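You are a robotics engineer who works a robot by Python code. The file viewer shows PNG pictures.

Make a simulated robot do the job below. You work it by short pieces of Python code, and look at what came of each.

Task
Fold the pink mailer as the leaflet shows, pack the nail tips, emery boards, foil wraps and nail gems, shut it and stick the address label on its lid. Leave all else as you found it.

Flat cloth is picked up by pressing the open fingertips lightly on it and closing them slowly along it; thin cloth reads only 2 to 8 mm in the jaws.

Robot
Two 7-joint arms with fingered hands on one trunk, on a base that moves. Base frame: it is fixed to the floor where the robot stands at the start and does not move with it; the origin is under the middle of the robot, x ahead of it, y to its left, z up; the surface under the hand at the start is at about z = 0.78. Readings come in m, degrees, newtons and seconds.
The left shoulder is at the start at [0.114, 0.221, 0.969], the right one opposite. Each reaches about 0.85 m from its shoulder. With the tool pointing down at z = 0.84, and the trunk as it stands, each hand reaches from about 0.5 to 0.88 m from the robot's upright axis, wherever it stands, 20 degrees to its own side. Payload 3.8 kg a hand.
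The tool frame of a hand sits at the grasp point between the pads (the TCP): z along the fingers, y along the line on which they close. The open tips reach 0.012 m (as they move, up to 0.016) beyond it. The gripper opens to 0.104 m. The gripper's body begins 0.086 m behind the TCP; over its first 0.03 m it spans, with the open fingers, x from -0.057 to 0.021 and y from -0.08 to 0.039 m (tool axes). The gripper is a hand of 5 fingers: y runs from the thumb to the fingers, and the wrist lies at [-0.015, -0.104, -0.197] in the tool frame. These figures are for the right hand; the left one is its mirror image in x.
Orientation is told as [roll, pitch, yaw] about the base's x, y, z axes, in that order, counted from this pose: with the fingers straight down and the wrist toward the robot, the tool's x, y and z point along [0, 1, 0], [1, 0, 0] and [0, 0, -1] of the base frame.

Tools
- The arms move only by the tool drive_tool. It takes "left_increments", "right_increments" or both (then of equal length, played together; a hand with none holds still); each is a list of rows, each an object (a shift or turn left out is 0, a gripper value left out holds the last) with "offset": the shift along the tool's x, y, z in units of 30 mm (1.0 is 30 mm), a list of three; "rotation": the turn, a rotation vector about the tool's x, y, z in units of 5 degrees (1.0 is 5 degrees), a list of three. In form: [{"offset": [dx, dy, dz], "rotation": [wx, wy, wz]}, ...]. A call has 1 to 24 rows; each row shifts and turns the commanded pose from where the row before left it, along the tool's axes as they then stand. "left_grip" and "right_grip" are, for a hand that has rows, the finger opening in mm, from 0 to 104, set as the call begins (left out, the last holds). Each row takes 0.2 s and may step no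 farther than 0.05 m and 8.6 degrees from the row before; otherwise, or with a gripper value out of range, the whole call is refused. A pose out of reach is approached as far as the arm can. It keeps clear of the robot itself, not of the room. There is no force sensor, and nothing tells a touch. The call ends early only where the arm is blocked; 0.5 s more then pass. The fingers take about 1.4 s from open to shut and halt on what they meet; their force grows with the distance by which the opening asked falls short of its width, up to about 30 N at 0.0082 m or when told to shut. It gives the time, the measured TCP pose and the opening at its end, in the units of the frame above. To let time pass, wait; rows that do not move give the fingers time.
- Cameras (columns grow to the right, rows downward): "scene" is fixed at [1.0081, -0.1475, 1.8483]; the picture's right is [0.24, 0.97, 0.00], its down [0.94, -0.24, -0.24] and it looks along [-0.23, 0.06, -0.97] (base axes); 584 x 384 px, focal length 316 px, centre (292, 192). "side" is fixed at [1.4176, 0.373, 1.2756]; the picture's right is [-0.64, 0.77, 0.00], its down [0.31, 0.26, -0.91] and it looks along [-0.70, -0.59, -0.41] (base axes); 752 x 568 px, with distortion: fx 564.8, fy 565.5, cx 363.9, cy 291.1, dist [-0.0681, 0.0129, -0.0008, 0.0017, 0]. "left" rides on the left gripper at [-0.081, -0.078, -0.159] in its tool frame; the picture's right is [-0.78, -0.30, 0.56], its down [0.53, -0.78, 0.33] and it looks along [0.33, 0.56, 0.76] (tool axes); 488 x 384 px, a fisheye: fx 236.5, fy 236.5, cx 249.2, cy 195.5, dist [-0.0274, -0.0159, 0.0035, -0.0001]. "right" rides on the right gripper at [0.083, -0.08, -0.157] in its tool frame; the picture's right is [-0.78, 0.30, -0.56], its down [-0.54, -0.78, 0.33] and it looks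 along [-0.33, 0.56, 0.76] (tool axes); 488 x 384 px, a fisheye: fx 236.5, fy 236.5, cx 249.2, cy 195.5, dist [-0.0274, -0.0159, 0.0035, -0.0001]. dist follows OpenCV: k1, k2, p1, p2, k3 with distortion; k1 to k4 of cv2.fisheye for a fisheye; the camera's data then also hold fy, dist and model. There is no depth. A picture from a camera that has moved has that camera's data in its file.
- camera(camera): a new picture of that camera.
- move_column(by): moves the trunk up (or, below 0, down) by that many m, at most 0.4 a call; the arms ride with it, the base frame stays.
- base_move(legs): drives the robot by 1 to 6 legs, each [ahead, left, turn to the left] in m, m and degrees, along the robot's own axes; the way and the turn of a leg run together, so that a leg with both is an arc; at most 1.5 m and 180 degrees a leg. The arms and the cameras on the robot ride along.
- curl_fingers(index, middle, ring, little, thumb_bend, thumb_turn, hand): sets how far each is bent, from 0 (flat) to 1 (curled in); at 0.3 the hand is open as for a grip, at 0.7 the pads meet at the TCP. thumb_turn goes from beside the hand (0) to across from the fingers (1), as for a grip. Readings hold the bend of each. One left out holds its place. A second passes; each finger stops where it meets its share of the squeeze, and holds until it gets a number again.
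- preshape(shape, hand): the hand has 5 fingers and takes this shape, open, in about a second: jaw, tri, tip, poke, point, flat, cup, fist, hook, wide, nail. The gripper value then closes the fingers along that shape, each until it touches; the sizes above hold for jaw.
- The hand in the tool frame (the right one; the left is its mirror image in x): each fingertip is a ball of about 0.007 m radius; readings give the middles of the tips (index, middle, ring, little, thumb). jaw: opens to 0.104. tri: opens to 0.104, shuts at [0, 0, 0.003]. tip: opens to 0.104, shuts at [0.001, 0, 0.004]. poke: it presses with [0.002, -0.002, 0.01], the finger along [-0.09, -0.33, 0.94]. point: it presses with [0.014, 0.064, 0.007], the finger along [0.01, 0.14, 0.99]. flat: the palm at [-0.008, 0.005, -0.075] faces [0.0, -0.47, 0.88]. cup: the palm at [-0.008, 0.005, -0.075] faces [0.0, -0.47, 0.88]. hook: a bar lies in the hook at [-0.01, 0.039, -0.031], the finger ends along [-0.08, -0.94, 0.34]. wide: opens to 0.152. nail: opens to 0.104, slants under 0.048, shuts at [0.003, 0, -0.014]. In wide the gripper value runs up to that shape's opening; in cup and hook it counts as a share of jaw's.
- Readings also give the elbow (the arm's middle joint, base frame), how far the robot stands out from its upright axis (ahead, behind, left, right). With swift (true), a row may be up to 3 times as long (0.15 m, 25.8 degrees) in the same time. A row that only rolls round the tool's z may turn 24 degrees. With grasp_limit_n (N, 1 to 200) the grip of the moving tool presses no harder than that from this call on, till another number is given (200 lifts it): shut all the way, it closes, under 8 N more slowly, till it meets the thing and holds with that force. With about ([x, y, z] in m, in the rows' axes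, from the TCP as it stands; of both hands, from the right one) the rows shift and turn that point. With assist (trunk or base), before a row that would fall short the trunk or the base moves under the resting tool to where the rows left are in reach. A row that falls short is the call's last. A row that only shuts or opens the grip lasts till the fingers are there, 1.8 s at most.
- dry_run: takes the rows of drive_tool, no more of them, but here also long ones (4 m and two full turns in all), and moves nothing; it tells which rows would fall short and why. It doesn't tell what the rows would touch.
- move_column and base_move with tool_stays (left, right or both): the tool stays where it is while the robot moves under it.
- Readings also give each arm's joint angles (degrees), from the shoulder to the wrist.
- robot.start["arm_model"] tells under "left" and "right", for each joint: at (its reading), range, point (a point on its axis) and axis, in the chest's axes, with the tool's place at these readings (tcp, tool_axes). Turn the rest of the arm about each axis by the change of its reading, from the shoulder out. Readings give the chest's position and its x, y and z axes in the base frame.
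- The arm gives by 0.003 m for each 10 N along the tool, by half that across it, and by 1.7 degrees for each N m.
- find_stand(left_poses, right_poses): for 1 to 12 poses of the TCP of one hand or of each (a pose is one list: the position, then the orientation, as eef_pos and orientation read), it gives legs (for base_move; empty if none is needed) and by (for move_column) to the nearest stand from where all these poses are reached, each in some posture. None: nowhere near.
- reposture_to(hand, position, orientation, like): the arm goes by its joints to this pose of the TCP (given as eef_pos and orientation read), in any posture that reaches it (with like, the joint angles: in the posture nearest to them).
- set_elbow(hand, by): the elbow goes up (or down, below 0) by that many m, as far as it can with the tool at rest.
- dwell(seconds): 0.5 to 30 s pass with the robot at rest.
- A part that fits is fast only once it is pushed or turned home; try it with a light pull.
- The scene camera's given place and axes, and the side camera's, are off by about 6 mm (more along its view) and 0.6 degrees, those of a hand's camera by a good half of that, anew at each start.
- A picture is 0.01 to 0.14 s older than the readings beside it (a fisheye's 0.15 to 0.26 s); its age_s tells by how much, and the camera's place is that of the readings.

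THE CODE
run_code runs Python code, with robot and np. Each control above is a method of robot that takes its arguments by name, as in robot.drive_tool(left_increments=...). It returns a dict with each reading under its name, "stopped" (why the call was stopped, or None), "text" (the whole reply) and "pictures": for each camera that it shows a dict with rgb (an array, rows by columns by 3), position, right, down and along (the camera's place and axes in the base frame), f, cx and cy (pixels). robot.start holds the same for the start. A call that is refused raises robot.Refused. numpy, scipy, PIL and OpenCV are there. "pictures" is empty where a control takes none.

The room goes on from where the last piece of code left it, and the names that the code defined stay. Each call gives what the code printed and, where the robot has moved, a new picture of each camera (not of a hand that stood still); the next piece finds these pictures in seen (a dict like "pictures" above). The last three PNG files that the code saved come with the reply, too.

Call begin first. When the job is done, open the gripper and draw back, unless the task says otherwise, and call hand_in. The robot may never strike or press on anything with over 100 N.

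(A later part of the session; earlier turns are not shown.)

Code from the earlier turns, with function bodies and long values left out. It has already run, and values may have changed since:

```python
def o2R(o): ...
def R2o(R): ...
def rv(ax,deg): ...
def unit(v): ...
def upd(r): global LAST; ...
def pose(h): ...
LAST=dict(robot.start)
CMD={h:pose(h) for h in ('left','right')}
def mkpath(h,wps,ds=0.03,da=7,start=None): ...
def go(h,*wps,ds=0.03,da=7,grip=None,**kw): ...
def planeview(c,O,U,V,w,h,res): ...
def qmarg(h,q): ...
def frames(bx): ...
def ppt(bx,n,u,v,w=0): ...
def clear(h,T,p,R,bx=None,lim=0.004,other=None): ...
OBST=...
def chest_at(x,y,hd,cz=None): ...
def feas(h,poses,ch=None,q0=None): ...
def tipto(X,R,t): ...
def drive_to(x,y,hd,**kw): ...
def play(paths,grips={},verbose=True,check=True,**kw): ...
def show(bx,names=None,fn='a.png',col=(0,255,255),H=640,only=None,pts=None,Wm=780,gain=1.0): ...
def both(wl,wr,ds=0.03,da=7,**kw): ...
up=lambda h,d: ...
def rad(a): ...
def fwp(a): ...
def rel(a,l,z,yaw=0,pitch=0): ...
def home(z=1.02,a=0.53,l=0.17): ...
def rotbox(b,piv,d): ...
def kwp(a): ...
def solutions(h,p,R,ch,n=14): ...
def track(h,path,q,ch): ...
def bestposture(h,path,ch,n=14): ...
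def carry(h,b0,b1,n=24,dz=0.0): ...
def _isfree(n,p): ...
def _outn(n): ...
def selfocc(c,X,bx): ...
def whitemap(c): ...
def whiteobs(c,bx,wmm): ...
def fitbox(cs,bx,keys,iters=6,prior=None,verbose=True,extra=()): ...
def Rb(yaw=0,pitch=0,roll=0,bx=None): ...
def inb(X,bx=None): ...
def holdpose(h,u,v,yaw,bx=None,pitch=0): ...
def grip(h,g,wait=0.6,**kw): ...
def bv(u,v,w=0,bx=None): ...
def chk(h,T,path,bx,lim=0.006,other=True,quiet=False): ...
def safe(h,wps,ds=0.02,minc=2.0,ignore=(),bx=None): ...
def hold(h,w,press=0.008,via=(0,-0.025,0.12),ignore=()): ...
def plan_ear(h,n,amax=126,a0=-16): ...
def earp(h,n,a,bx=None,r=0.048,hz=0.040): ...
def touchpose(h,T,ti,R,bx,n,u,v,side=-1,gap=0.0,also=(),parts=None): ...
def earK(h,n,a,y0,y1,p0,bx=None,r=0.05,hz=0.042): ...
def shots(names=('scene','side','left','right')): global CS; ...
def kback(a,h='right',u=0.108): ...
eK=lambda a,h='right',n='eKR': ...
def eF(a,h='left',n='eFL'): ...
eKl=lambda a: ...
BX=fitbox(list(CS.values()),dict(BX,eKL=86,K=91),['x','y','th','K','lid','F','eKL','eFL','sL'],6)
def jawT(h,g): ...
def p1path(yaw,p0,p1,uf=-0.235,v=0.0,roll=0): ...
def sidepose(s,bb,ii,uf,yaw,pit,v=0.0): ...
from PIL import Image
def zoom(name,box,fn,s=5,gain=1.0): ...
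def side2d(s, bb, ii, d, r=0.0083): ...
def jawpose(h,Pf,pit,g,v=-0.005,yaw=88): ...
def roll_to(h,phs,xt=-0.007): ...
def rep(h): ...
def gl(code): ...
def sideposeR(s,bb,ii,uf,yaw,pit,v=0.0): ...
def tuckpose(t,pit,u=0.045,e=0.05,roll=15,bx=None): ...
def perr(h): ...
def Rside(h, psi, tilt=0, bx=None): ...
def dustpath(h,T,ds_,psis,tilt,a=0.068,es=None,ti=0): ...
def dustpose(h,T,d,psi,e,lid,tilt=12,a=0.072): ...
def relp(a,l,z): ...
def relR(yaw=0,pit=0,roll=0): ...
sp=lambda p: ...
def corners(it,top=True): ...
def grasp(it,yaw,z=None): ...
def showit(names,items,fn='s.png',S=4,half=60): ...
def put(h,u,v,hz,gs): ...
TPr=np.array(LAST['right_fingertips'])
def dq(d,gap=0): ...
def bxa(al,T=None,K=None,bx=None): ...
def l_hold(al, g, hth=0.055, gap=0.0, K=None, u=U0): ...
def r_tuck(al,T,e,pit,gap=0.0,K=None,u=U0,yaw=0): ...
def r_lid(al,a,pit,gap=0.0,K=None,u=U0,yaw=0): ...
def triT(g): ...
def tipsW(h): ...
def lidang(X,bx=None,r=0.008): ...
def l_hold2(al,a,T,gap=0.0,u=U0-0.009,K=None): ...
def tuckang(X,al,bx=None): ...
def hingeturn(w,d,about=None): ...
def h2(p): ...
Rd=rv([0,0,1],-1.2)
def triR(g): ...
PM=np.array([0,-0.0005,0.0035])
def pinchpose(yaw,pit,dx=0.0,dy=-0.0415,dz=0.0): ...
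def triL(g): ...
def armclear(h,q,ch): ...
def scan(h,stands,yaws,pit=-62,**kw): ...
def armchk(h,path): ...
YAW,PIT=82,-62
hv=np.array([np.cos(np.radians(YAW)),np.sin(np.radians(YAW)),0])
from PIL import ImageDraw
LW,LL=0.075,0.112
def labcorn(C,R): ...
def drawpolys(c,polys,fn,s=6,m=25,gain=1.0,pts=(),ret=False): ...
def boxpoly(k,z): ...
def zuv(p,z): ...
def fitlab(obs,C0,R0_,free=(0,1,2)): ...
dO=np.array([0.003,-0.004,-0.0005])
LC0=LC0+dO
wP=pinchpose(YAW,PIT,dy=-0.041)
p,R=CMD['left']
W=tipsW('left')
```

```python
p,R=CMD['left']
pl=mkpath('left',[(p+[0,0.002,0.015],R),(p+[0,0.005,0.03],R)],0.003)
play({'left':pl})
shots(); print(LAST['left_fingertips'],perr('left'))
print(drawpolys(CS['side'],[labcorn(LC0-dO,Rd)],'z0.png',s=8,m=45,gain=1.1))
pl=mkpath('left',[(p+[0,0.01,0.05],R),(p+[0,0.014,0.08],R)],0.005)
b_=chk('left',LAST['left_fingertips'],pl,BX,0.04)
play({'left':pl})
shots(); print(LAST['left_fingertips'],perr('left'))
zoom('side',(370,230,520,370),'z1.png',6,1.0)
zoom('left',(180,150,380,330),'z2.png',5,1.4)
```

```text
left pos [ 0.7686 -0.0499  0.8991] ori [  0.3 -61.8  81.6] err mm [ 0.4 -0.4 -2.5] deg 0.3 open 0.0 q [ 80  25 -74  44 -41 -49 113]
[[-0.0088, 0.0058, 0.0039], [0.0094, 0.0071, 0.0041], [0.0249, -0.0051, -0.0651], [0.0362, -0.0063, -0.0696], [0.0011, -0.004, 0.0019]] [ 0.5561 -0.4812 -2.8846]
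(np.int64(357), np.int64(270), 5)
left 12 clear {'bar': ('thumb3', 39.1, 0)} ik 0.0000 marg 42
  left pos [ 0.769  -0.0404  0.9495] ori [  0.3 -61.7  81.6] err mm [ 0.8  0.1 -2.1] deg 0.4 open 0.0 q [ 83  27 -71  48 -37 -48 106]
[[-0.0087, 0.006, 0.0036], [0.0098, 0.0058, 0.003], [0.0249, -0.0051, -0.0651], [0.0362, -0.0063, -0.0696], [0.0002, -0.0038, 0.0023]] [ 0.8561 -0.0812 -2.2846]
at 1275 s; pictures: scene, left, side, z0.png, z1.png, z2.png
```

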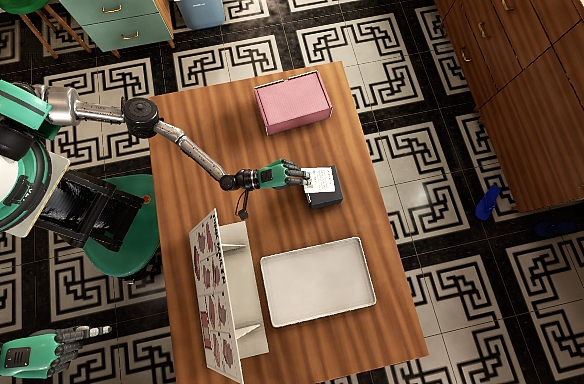

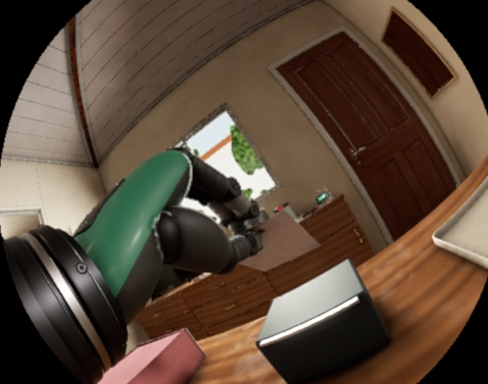

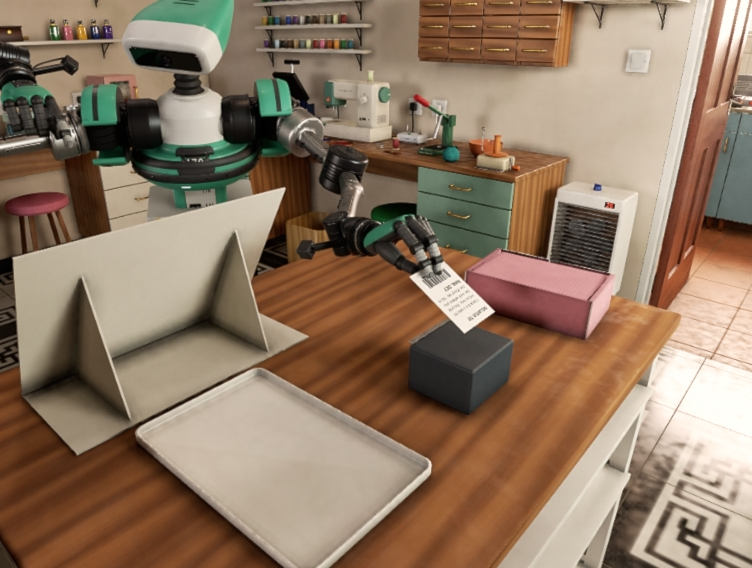

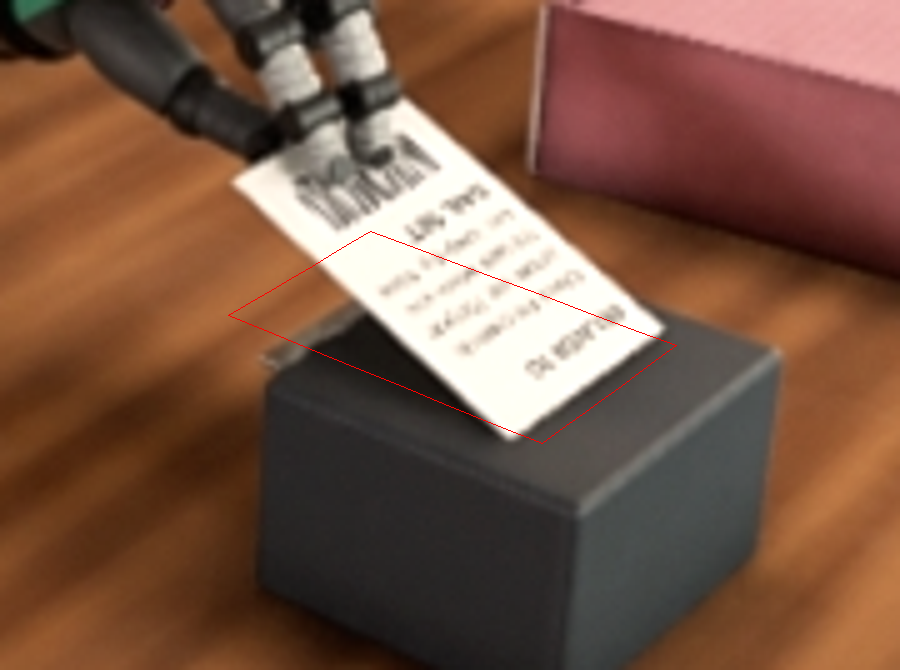

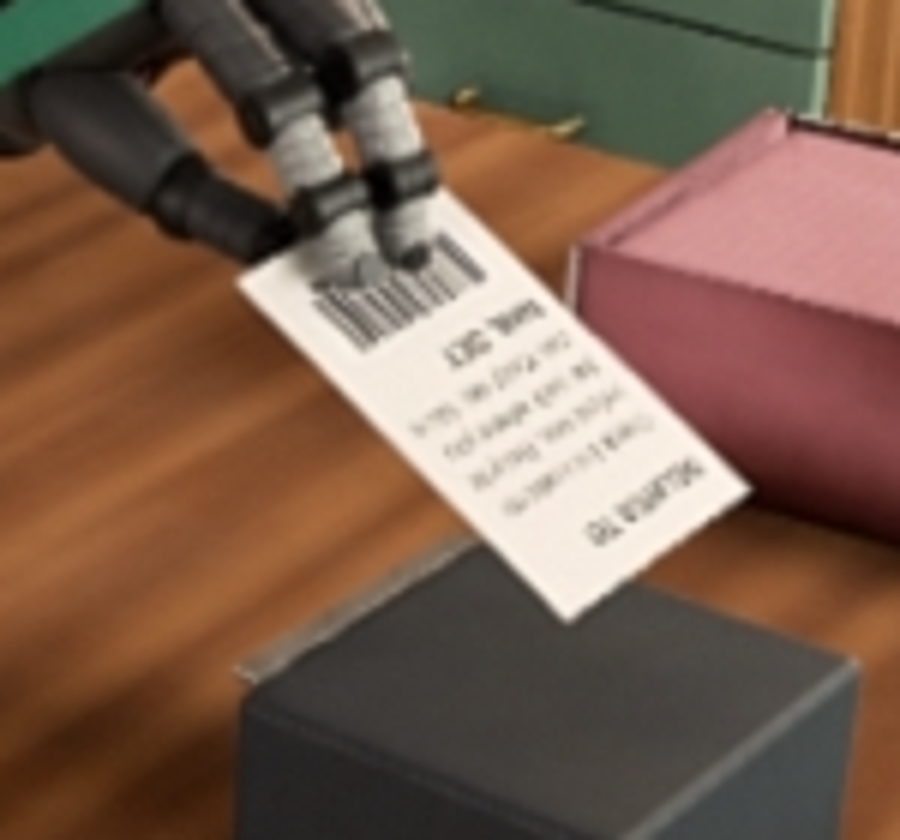

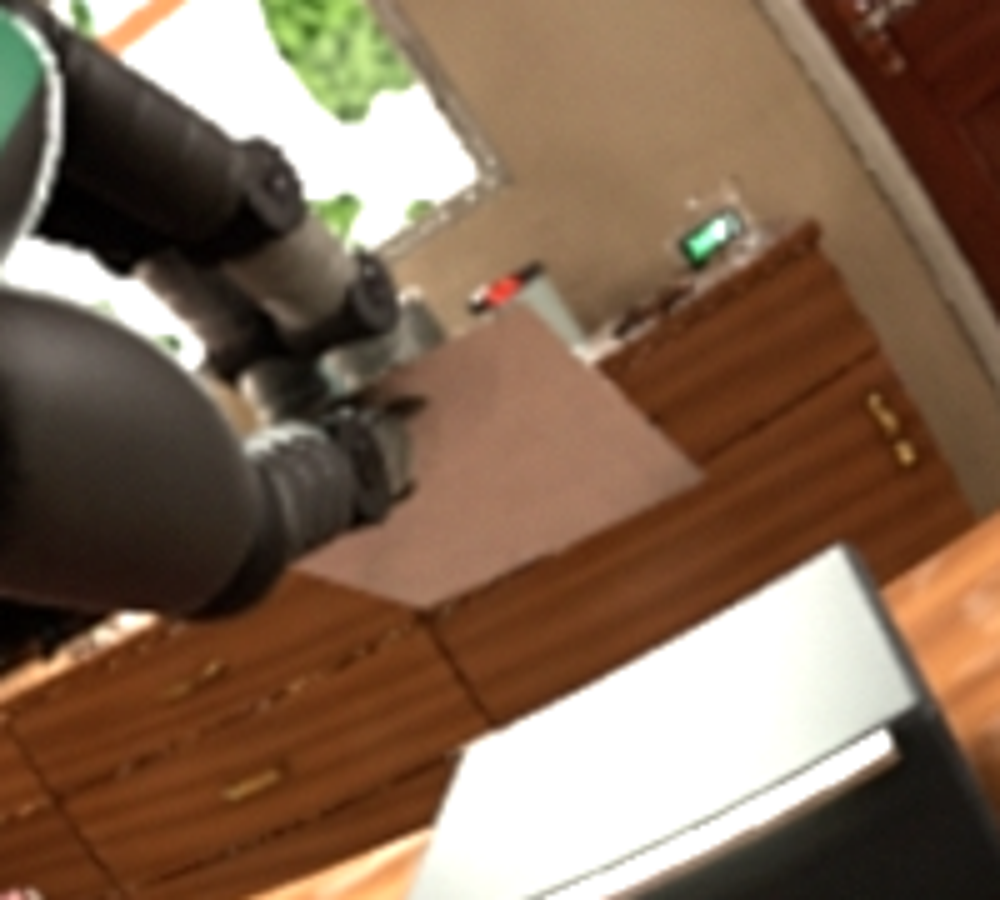

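```python
def shifted(c,d):
    c2=dict(c); c2['position']=np.array(c['position'])+d; return c2
zs=(370,230,6); zl=(180,150,5)
cs_=shifted(CS['side'],dO)
obsS=[(cs_,i,zuv(p,zs)) for i,p in enumerate([(441,186),(237,279),(567,624),(755,489)])]
obsH=[(CS['left'],i,zuv(p,zl)) for i,p in ((1,(522,305)),(2,(705,477)),(3,(425,609)))]
p,R=pose('left')
R0g=Rd@rv([1,0,0],-30); C0g=p+R@PM+R0g@np.array([0,0.041,0])
for ob in (obsS,obsH,obsS+obsH):
    C,Rr,res=fitlab(ob,C0g,R0g,range(6))
    print('C in tool',np.round((C-p)@R,4),'long axis',np.round(Rr[:,1]@R,3),'normal',np.round(Rr[:,2]@R,3),'tilt %.1f'%np.degrees(np.arcsin(Rr[2,1])),'res',np.round(np.abs(res).max(),1),'tips in label',np.round((tipsW('left')[[0,1,4]]-C)@Rr*1000,1).tolist())
LT=((C-p)@R,R.T@Rr); HELD0=CS['left']
```

```text
C in tool [-0.0053  0.0054  0.0461] long axis [ 0.068 -0.001  0.998] normal [-0.048  0.999  0.004] tilt -28.3 res 0.8 tips in label [[0.4, -42.6, 0.6], [-18.1, -42.0, -0.5], [-8.1, -43.3, -9.6]]
C in tool [ 0.0065 -0.001   0.0458] long axis [ 0.089 -0.035  0.995] normal [-0.028  0.999  0.037] tilt -30.1 res 0.0 tips in label [[11.2, -43.6, 5.9], [-7.2, -42.6, 5.1], [2.6, -43.8, -4.2]]
C in tool [ 0.0049 -0.003   0.0418] long axis [ 0.085 -0.025  0.996] normal [-0.035  0.999  0.028] tilt -29.6 res 1.6 tips in label [[10.0, -39.5, 8.3], [-8.4, -38.5, 7.5], [1.4, -39.7, -1.8]]
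at 1275 s; pictures: none, as the robot has not moved
```

```python
C,Rr,res=fitlab(obsH,C0g,R0g,range(6)); LT=((C-p)@R,R.T@Rr)
def labW(w): return w[0]+w[1]@LT[0], w[1]@LT[1]
def labclear(path):
    best={}
    for w in path:
        P=labcorn(*labW(w)); X=np.vstack([np.linspace(P[i],P[(i+1)%4],6) for i in range(4)])
        for k,(Ro,to,lo,hi) in list(OBST.items())+[('box',(rv([0,0,1],BX['th']),np.array([BX['x'],BX['y'],0.78]),[-0.124,-0.082,0],[0.124,0.082,0.077]))]:
            Q=(X-to)@Ro; d=np.linalg.norm(np.maximum(np.maximum(np.array(lo)-Q,Q-np.array(hi)),0),axis=1).min()
            if d<0.08: best[k]=min(best.get(k,999),round(d*1000))
    print('label',best); return best
TH=np.array(LAST['left_fingertips'])
wps=[(np.array([0.72,-0.05,1.0]),o2R([0,-60,76])),(np.array([0.65,-0.14,1.08]),o2R([0,-55,66])),(relp(0.58,0.27,1.13),relR(0,-48))]
pl=mkpath('left',wps,0.02,5)
b_=chk('left',TH,pl,BX,0.06); armchk('left',pl); l_=labclear(pl)
assert min([v[1] for v in b_.values()]+list(l_.values())+[99])>25
play({'left':pl}); print(LAST['left_elbow'],LAST['stands out'],LAST['left_fingertips'])
shots(['left']); print(drawpolys(CS['left'],[labcorn(*labW(pose('left')))],'z1.png',m=30,gain=1.3))
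```

```text
left 20 clear {'leaflet': ('cam', 47.7, 2)} ik 0.0000 marg 14
arm {} q end [ 76  78 -40 130  32 -57  61]
label {'disp': 54}
  left pos [ 0.6692 -0.3077  1.1287] ori [ -0.2 -48.1  55.1] err mm [ 1.4 -1.7 -1.3] deg 0.2 open 0.0 q [ 94  81 -60 130  32 -55  66]
[0.2246, -0.5294, 1.0802] [0.602, 0.358, 0.576, 0.561] [[-0.0087, 0.006, 0.0036], [0.0098, 0.0058, 0.003], [0.0249, -0.0051, -0.0651], [0.0362, -0.0063, -0.0696], [-0.0003, -0.0054, 0.0017]]
(np.int64(172), np.int64(180), 5)
at 1280 s; pictures: scene, left, side, z1.png
```

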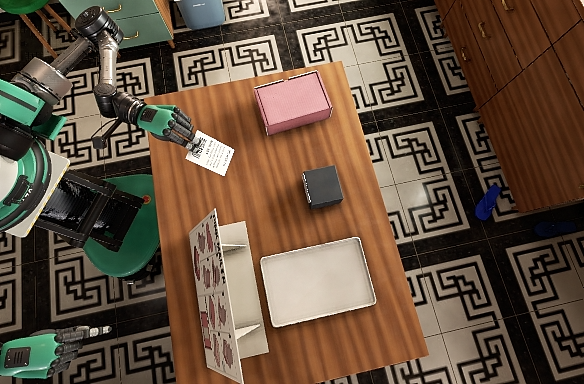

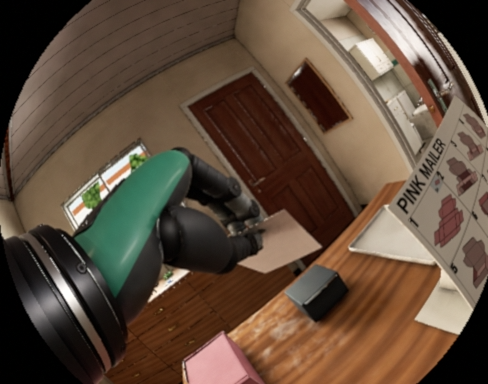

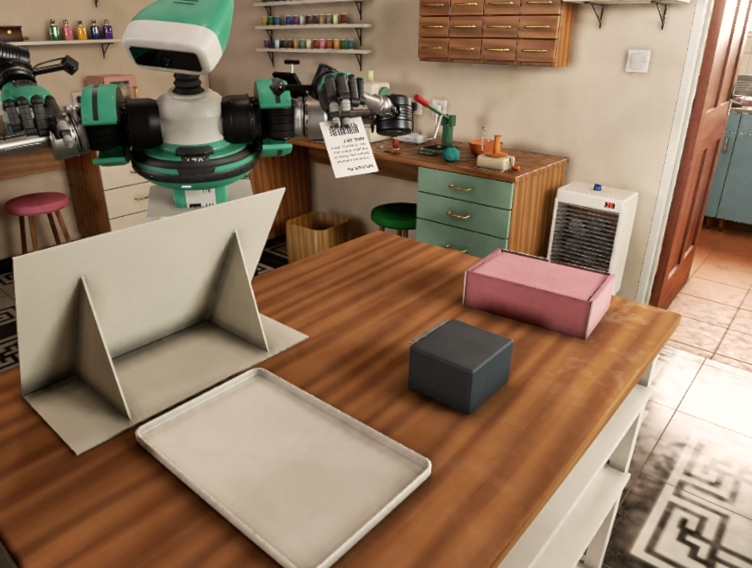

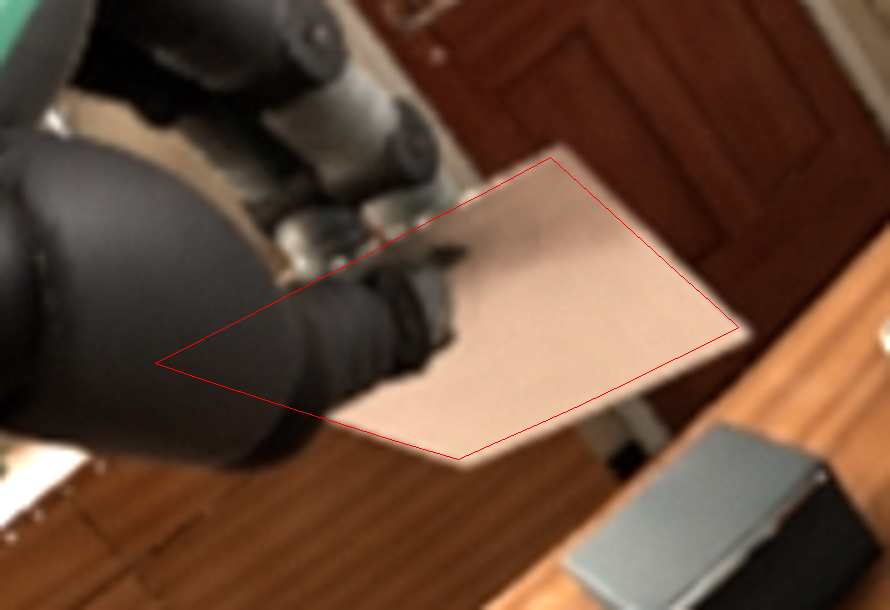

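```python
LU,LV=0.020,0.2245   # label centre on the lid (flat coordinates)
def labtarget(tilt=0.0,lift=0.0,bx=None,du=0,dv=0):
    bx=bx or BX
    E=ppt(bx,'lid',LU+du,LV+dv-LL/2,-(0.0016+lift)); E0=ppt(bx,'lid',LU+du,LV+dv+LL/2,-(0.0016+lift))
    ya=unit(E-E0); xa=bv(1,0,0,bx); Rt=np.column_stack([xa,ya,np.cross(xa,ya)])
    Rt=Rt@rv([1,0,0],-tilt); return E-Rt@np.array([0,LL/2,0]),Rt
def handfor(C,Rt):
    R=Rt@LT[1].T; return C-R@LT[0],R
print(np.round(inb(labtarget()[0]),4), np.round(labtarget()[1],3))
for t in (12,15,18,22,26):
    w=handfor(*labtarget(t)); print(t,np.round(w[0],3),np.round(R2o(w[1]),1),clear('left',triL(0),*w,bx=BX,lim=0.025),'| open',clear('left',triL(16),*w,bx=BX,lim=0.012))
def keeper(yaw,pit=-5,gap=0.0,s=0.006,du=0.0):
    return tipto(ppt(BX,'lid',LU+du,LV-LL/2+s,-(0.0085+gap)),o2R([0,pit,yaw]),TPr[0])
for x,y,hd in ((-0.25,-0.1,0),(-0.2,-0.1,0),(-0.22,-0.2,10),(-0.2,-0.22,20),(-0.25,-0.2,0)):
  for cz in (1.09,1.16):
    ch=chest_at(x,y,hd,cz); a=np.radians(hd)
    m=lambda s:(np.array([x+0.56*np.cos(a)-s*0.22*np.sin(a),y+0.56*np.sin(a)+s*0.22*np.cos(a),1.1]),o2R([0,-30,hd]))
    q,e=feas('left',[m(1),handfor(*labtarget(22))],ch)[-1]; s='L %.3f m%.0f %s %s'%(e,qmarg('left',q),np.round(np.degrees(q)).astype(int),armclear('left',q,ch))
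    for yaw in (45,65):
        q,e=feas('right',[m(-1),keeper(yaw)],ch)[-1]; s+=' | R%d %.3f m%.0f'%(yaw,e,qmarg('right',q))
    print(x,y,hd,cz,s)
```

```text
[0.02   0.0041 0.0723] [[ 0.082  0.996 -0.043]
 [-0.997  0.082 -0.004]
 [ 0.     0.044  0.999]]
12 [ 0.396 -0.026  0.872] [-18.2 -82.3  18. ] {'F': ('thumb2', -7.5), 'lid': ('thumb2', -2.7), 'T': ('thumb2', -2.7), 'table': ('flange', 20.3)} | open {'F': ('thumb2', -8.9), 'lid': ('thumb2', -10.1), 'T': ('thumb2', -7.4)}
15 [ 0.397 -0.026  0.877] [-14.5 -79.3  14.3] {'F': ('thumb2', -3.4), 'lid': ('thumb2', 4.0), 'T': ('thumb2', 4.0)} | open {'F': ('thumb2', -8.7), 'lid': ('thumb2', -3.7), 'T': ('thumb2', -3.4)}
18 [ 0.398 -0.026  0.883] [-12.4 -76.4  12.2] {'F': ('thumb1', 2.9), 'lid': ('thumb2', 10.7), 'T': ('thumb2', 10.7)} | open {'F': ('thumb2', -3.5), 'lid': ('thumb2', 2.9), 'T': ('thumb2', 3.1)}
22 [ 0.4   -0.026  0.889] [-10.6 -72.4  10.6] {'F': ('thumb1', 11.7), 'lid': ('thumb2', 19.3), 'T': ('thumb2', 19.8)} | open {'F': ('thumb2', 6.1), 'lid': ('thumb2', 11.1)}
26 [ 0.403 -0.026  0.896] [ -9.5 -68.4   9.5] {'F': ('thumb1', 21.3)} | open {}
-0.25 -0.1 0 1.09 L 0.000 m44 [ 49  32 -65 100 -68 -62 106] {'table': ('wr', 45)} | R45 0.000 m34 | R65 0.004 m11
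-0.25 -0.1 0 1.16 L 0.000 m46 [ 38  23 -60  82 -83 -57 119] {'table': ('wr', 45)} | R45 0.000 m24 | R65 0.053 m23
-0.2 -0.1 0 1.09 L 0.000 m35 [ 45  36 -67 109 -69 -67 103] {'table': ('wr', 45)} | R45 0.000 m43 | R65 0.000 m37
-0.2 -0.1 0 1.16 L 0.000 m51 [ 33  28 -62  92 -82 -61 115] {'table': ('wr', 45)} | R45 0.000 m37 | R65 0.000 m26
-0.22 -0.2 10 1.09 L 0.000 m42 [ 45  35 -60 102 -73 -50 112] {'table': ('wr', 45)} | R45 0.000 m42 | R65 0.000 m36
-0.22 -0.2 10 1.16 L 0.000 m44 [ 35  26 -57  85 -91 -46 128] {'table': ('wr', 45)} | R45 0.000 m34 | R65 0.000 m19
-0.2 -0.22 20 1.09 L 0.000 m46 [ 45  26 -61  98 -77 -42 113] {'table': ('wr', 45)} | R45 0.000 m55 | R65 0.000 m55
-0.2 -0.22 20 1.16 L 0.000 m39 [ 38  20 -61  80 -96 -42 133] {'table': ('wr', 45)} | R45 0.000 m51 | R65 0.000 m48
-0.25 -0.2 0 1.09 L 0.000 m39 [ 42  46 -56 105 -69 -55 115] {'table': ('wr', 45)} | R45 0.000 m15 | R65 0.045 m14
-0.25 -0.2 0 1.16 L 0.000 m44 [ 32  35 -52  87 -86 -50 128] {'table': ('wr', 45)} | R45 0.039 m12 | R65 0.090 m3
at 1280 s; pictures: none, as the robot has not moved
```

```python
for wp in [(0.25,-1.0,55),(-0.04,-0.92,35),(-0.15,-0.58,12),(-0.20,-0.20,15)]:
    drive_to(*wp)
    if LAST['stopped']: break
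print(LAST['left_fingertips'],LAST['left_eef_pos'],LAST['right_eef_pos'],LAST['chest position'])
shots(); print(drawpolys(CS['left'],[labcorn(*labW(pose('left')))],'z1.png',m=30,gain=1.3))
```

```text
base [0.2454, -0.9969, 55.3] None
base [-0.0344, -0.9244, 34.9] None
base [-0.1557, -0.5729, 11.9] None
base [-0.1939, -0.2067, 14.7] None
[[-0.0087, 0.006, 0.0036], [0.0091, 0.0066, 0.0031], [0.0249, -0.0051, -0.0651], [0.0362, -0.0063, -0.0696], [0.0, -0.0059, 0.0025]] [0.3006, 0.1964, 1.1287] [0.384, -0.2845, 1.0993] [-0.1622, -0.1998, 1.0869]
(np.int64(172), np.int64(181), 5)
at 1294 s; pictures: scene, right, left, side, z1.png
```

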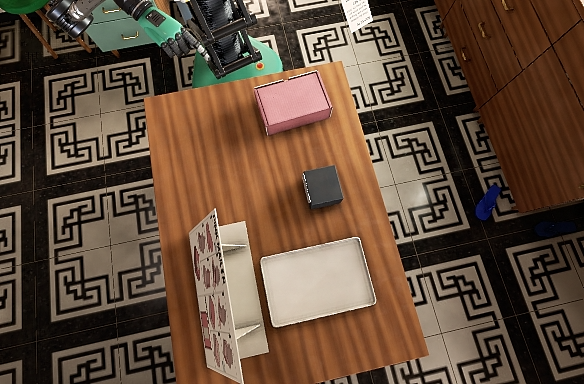

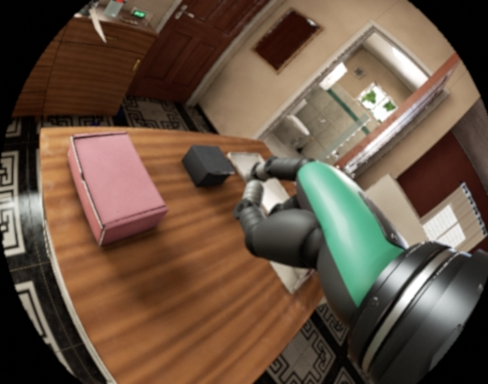

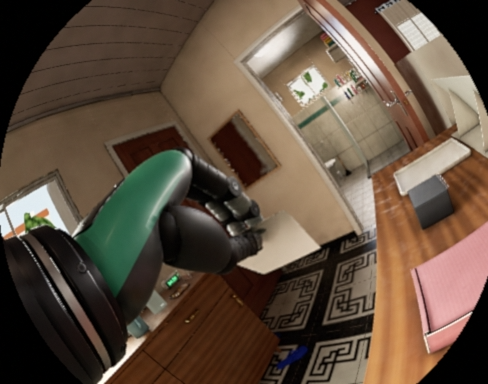

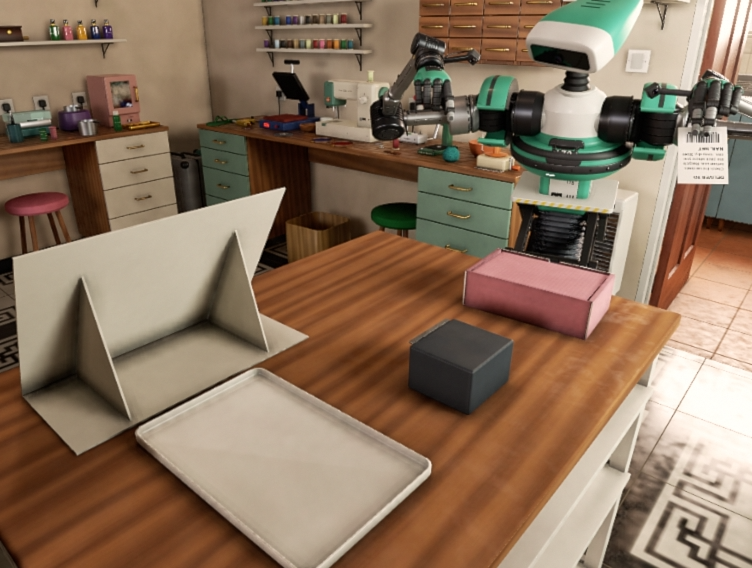

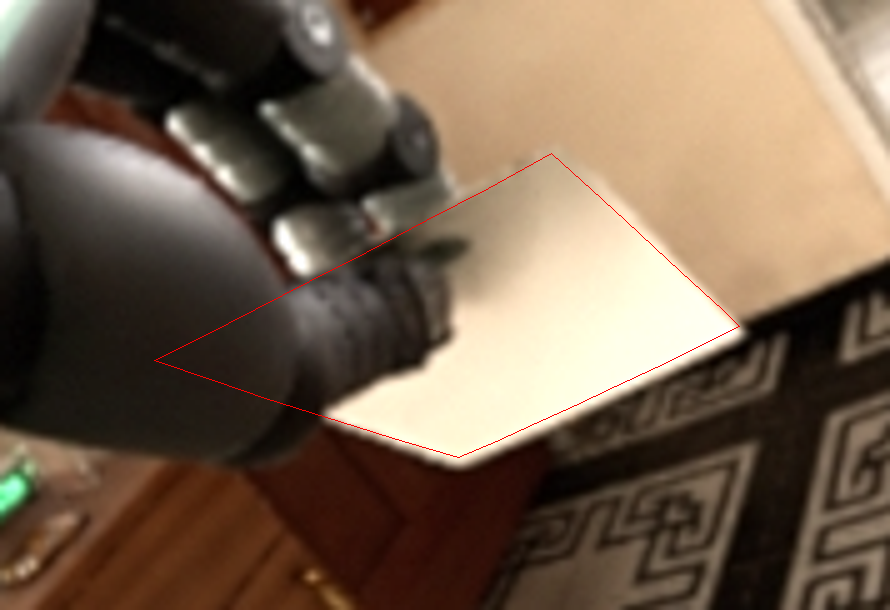

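```python
wl=handfor(*labtarget(24,0.04))
pl=mkpath('left',[(wl[0]+[-0.02,0.07,0.10],o2R([0,-58,5])),wl],0.02,5)
k=keeper(55,-5); wr=(k[0]+[0.01,-0.07,0.10],k[1])
pr=mkpath('right',[wr],0.025,6)
b_=chk('left',TH,pl,BX,0.04); armchk('left',pl); l_=labclear(pl)
b2_=chk('right',TPr,pr,BX,0.04); armchk('right',pr)
assert min([v[1] for v in b_.values()]+list(l_.values())+[v[1] for v in b2_.values()]+[99])>25
play({'right':pr}); play({'left':pl})
print(LAST['left_elbow'],LAST['right_elbow'])
shots()
b=fitbox([CS['left'],CS['right']],dict(BX),['x','y','th'],span=10)
b_f=fitbox([CS['scene'],CS['side']],dict(BX),['x','y','th'],span=10)
show(b,['left','right'],'s2.png')
print(drawpolys(CS['right'],[labcorn(*labW(pose('left'))),labcorn(*labtarget(0,bx=b))],'z1.png',m=20,gain=1.0))
```

```text
left 17 clear {} ik 0.0000 marg 12
arm {} q end [ 42  32 -54 110 -62 -43  97]
label {'box': 39}
right 9 clear {} ik 0.0000 marg 29
arm {} q end [ 92  37 -62  80  78 -67  -1]
  right pos [ 0.4736 -0.1439  0.9591] ori [ 0.  -4.9 54.9] err mm [-1.8  1.5  1.3] deg 0.1 open 0.0002 q [ 85  33 -51  80  71 -73  -2]
  left pos [ 0.4002 -0.024   0.9318] ori [-10.3 -70.6  10.3] err mm [ 0.4  2.1 -0.9] deg 0.2 open 0.0 q [ 63  40 -78 110 -56 -58 109]
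[-0.0347, 0.2341, 0.93] [0.2122, -0.4759, 1.0231]
fit x=0.4352 y=-0.0013 th=-85.3(0) | n [150, 156] [23, 1] med 1.03
fit x=0.4361 y=-0.0035 th=-85.4(0) | n [189, 190] [0, 0] med 0.64
(np.int64(91), np.int64(79), 6)
at 1301 s; pictures: scene, right, left, side, s2.png, z1.png
```

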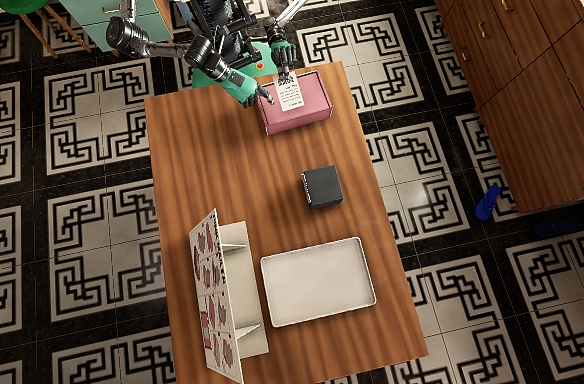

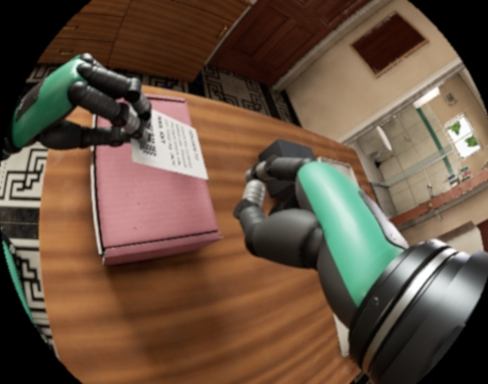

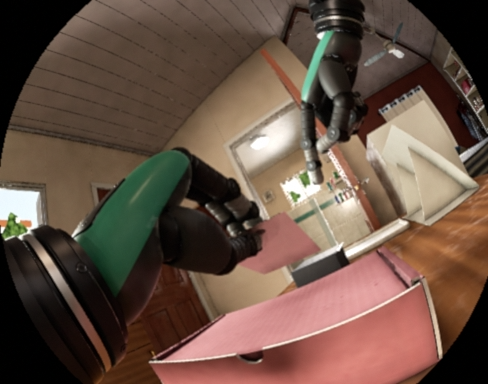

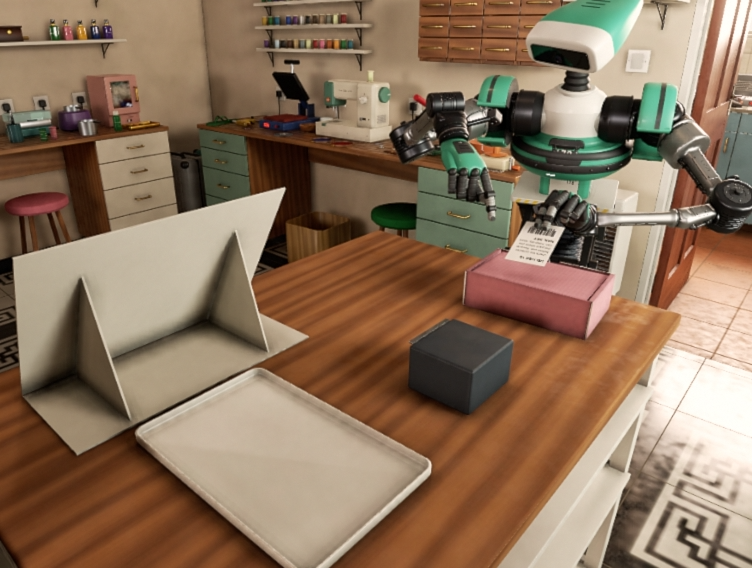

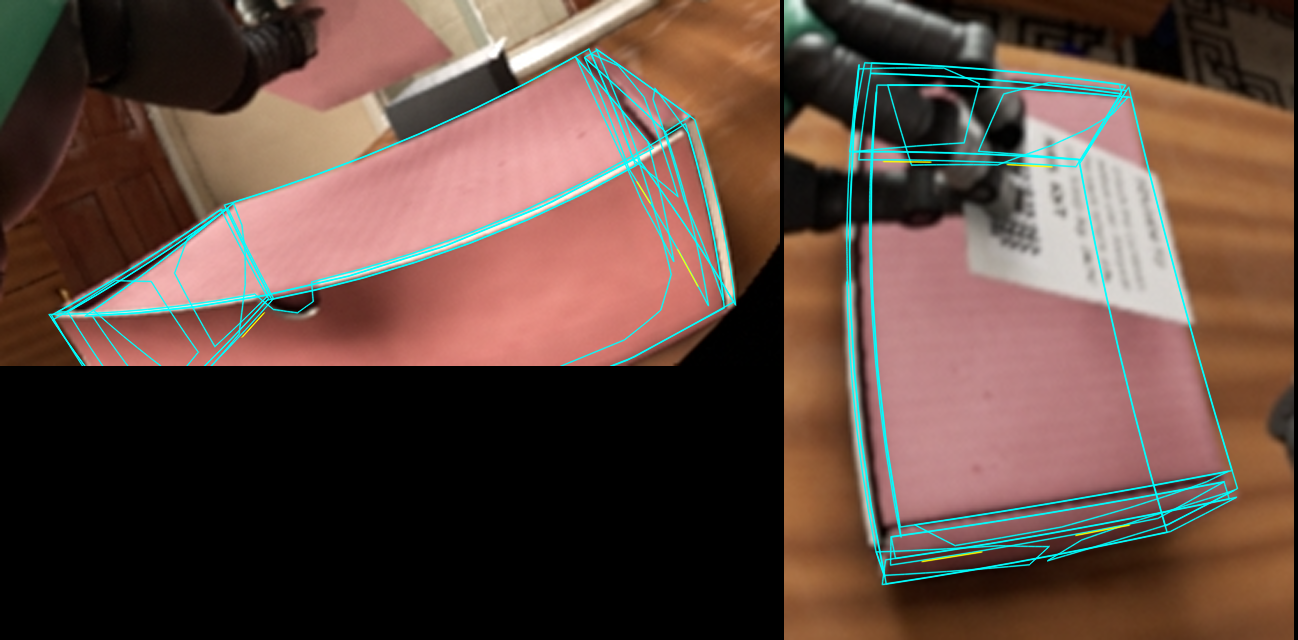

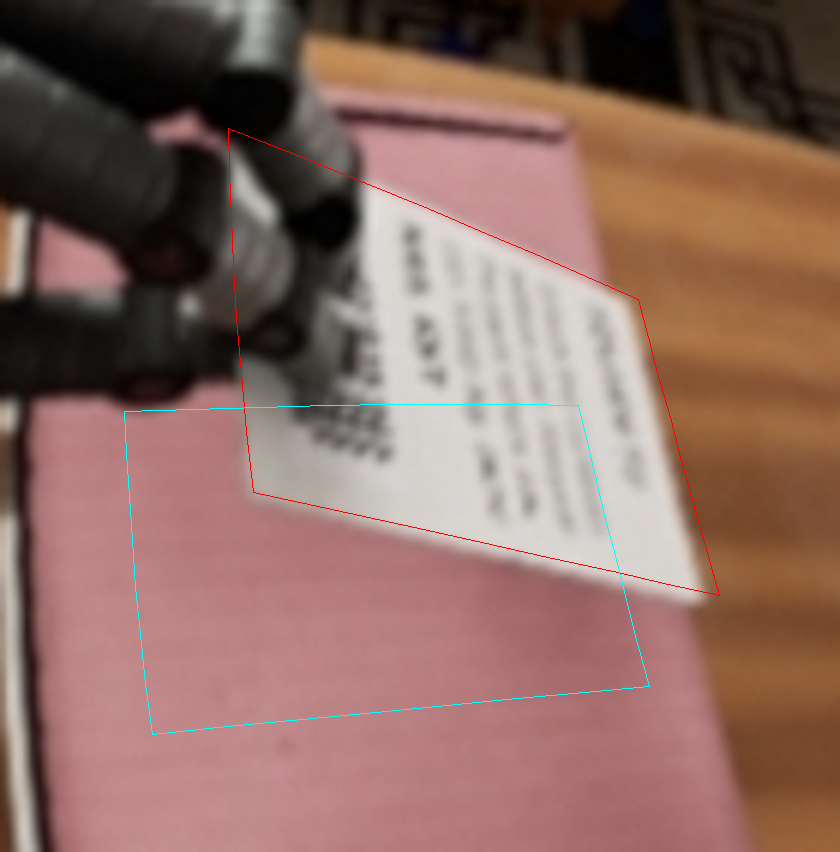

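```python
BX.update(x=b['x'],y=-0.002,th=b['th'],K=89.5,lid=93.0)
zr=(91,79,6); zl=(172,180,5)
ob=[(CS['right'],i,zuv(p,zr)) for i,p in ((1,(247,497)),(2,(708,605)),(3,(632,302)))]+[(CS['left'],i,zuv(p,zl)) for i,p in ((1,(562,146)),(2,(753,333)),(3,(465,466)))]
p,R=pose('left'); C0_,R0_=labW((p,R))
C,Rr,res=fitlab(ob,C0_,R0_,range(6)); print(np.round(res,1)); print('shift',np.round((C-C0_)*1000,1),'far corners',np.round((labcorn(C,Rr)-labcorn(C0_,R0_))*1000,1))
LT=((C-p)@R,R.T@Rr)
def lidview(c,fn=None,bx=None,res=0.0003,lab=True):
    bx=bx or BX; Rp,tp=frames(bx)['lid']
    U=bv(1,0,0,bx); Vv=unit(ppt(bx,'lid',0,0.298)-ppt(bx,'lid',0,0.15)); O=ppt(bx,'lid',-0.14,0.13,-0.0013)
    m=Image.fromarray(np.array(planeview(c,O,U,Vv,0.28,0.19,res)).astype(np.uint8)); d=ImageDraw.Draw(m)
    f=lambda u,v:((u+0.14)/res,(v-0.13)/res)
    d.line([f(-0.11,0.15),f(0.11,0.15),f(0.11,0.298),f(-0.11,0.298),f(-0.11,0.15)],fill=(0,255,255))
    if lab: d.line([f(LU-LW/2,LV-LL/2),f(LU+LW/2,LV-LL/2),f(LU+LW/2,LV+LL/2),f(LU-LW/2,LV+LL/2),f(LU-LW/2,LV-LL/2)],fill=(0,0,255))
    if fn: m.save(fn)
    return m
lidview(CS['right'],'z1.png'); lidview(CS['side'],'z0.png')
```

```text
[ 0.6  1.1 -0.1  0.8 -0.4  1.4 -1.   0.2 -1.5  0.2 -0.4 -0.8]
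shift [-0.8 -1.6 -1.4] far corners [[-0.  -1.6  0.5]
 [-0.3 -1.6 -0.4]
 [-1.5 -1.6 -3.3]
 [-1.2 -1.6 -2.4]]
at 1301 s; pictures: z1.png, z0.png
```

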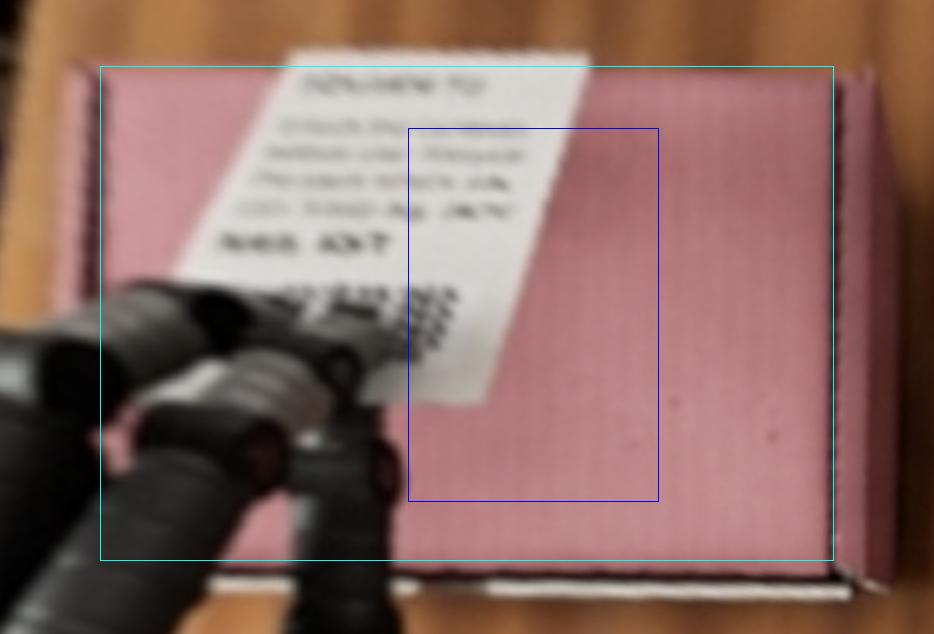

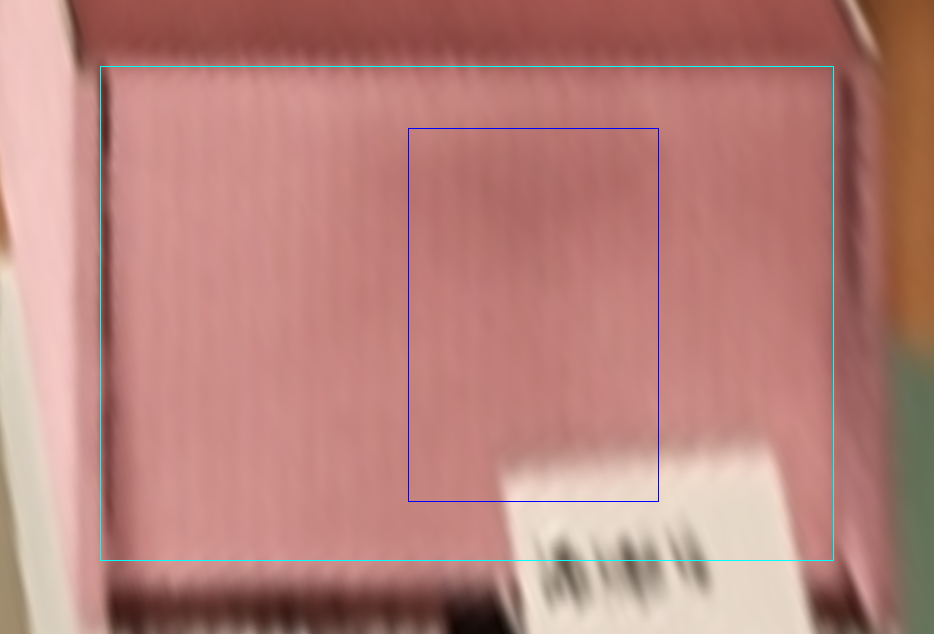

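```python
LV=0.2265
wl=handfor(*labtarget(24,0.004))
pl=mkpath('left',[wl],0.008,3); b_=chk('left',TH,pl,BX,0.03)
play({'left':pl})
k=keeper(55,-5); wr=(k[0]+[0.004,-0.02,0.05],k[1]); safe('right',[wr],0.015,minc=15)
shots(); C,Rr=labW(pose('left')); Rp,tp=frames(BX)['lid']
print('label corners in lid frame',np.round((labcorn(C,Rr)-tp)@Rp*1000,1).tolist())
lidview(CS['right'],'z1.png')
print(drawpolys(CS['left'],[labcorn(C,Rr),labcorn(*labtarget(0))],'z0.png',m=30,gain=1.2))
```

```text
left 5 clear {'F': ('thumb1', 22.9, 4)} ik 0.0000 marg 35
  left pos [ 0.3987 -0.0254  0.8953] ori [-12.5 -71.9  12.7] err mm [ 0.6  0.6 -1.6] deg 0.2 open 0.0 q [ 61  38 -80 105 -63 -60 116]
right 5 clear {} ik 0.0000 marg 45
  right pos [ 0.4654 -0.0957  0.908 ] ori [ 0.  -4.9 54.9] err mm [-0.5  1.3  0.2] deg 0.1 open 0.0002 q [ 82  28 -56  79  65 -67   2]
label corners in lid frame [[-18.0, 272.5, -49.9], [57.0, 272.1, -49.7], [56.4, 169.8, -4.1], [-18.6, 170.1, -4.3]]
(np.int64(175), np.int64(179), 5)
at 1304 s; pictures: scene, right, left, side, z1.png, z0.png
```

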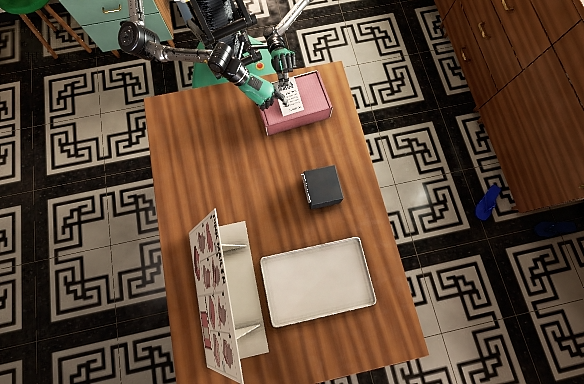

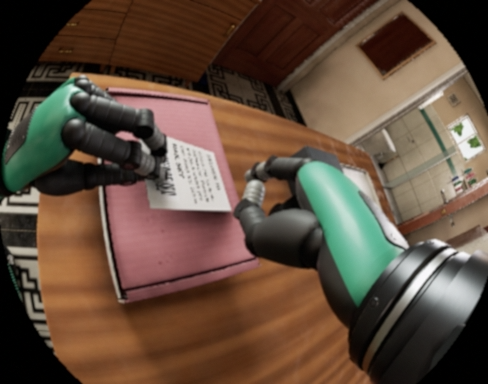

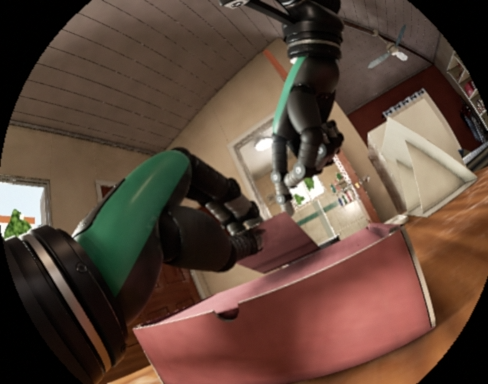

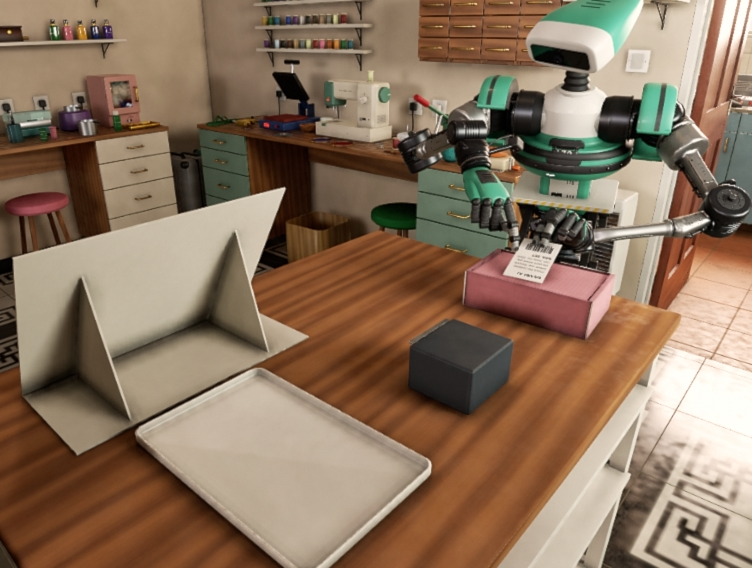

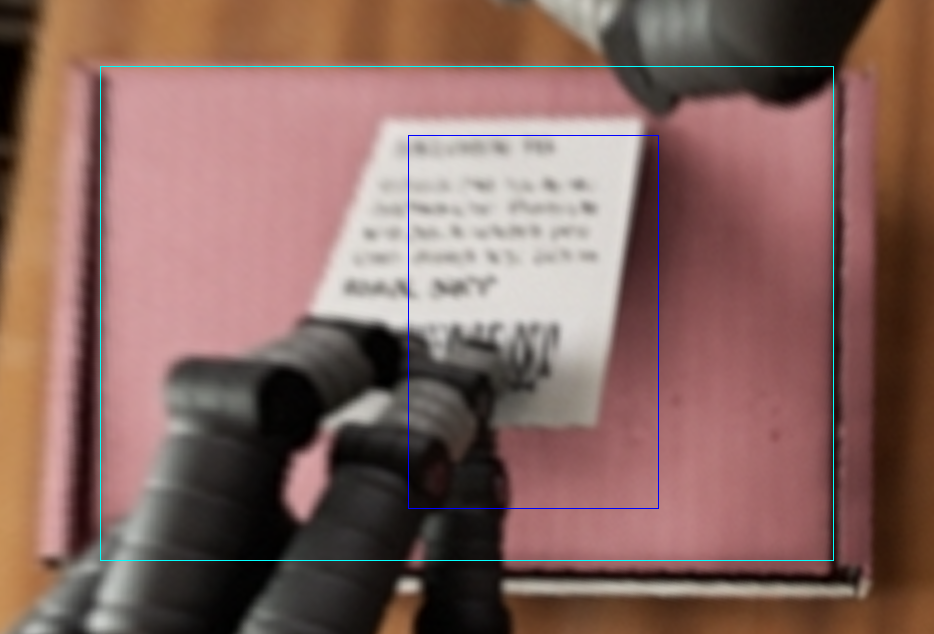

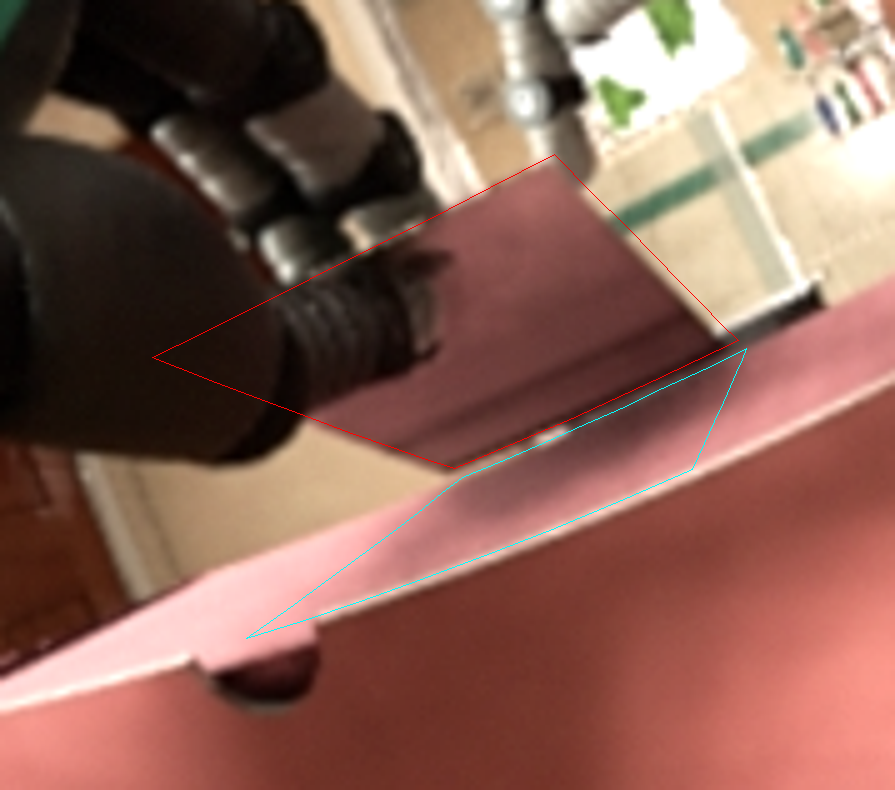

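```python
p,R=CMD['left']
go('left',(p+bv(0.0025,-0.002,0),R),(p+bv(0.0025,-0.002,-0.005),R),ds=0.0015)
shots(); C,Rr=labW(pose('left'))
print('label corners in lid frame',np.round((labcorn(C,Rr)-tp)@Rp*1000,1).tolist())
lidview(CS['right'],'z1.png')
print(drawpolys(CS['left'],[labcorn(C,Rr)],'z0.png',m=30,gain=1.2))
```

```text
left pos [ 0.3966 -0.0278  0.8916] ori [-12.5 -71.9  12.7] err mm [ 0.3  0.8 -0.3] deg 0.2 open 0.0 q [ 60  38 -81 105 -64 -60 116]
label corners in lid frame [[-15.9, 275.0, -45.6], [59.1, 274.7, -45.4], [58.7, 172.4, 0.2], [-16.3, 172.7, 0.0]]
(np.int64(174), np.int64(176), 5)
at 1306 s; pictures: scene, left, side, z1.png, z0.png
```

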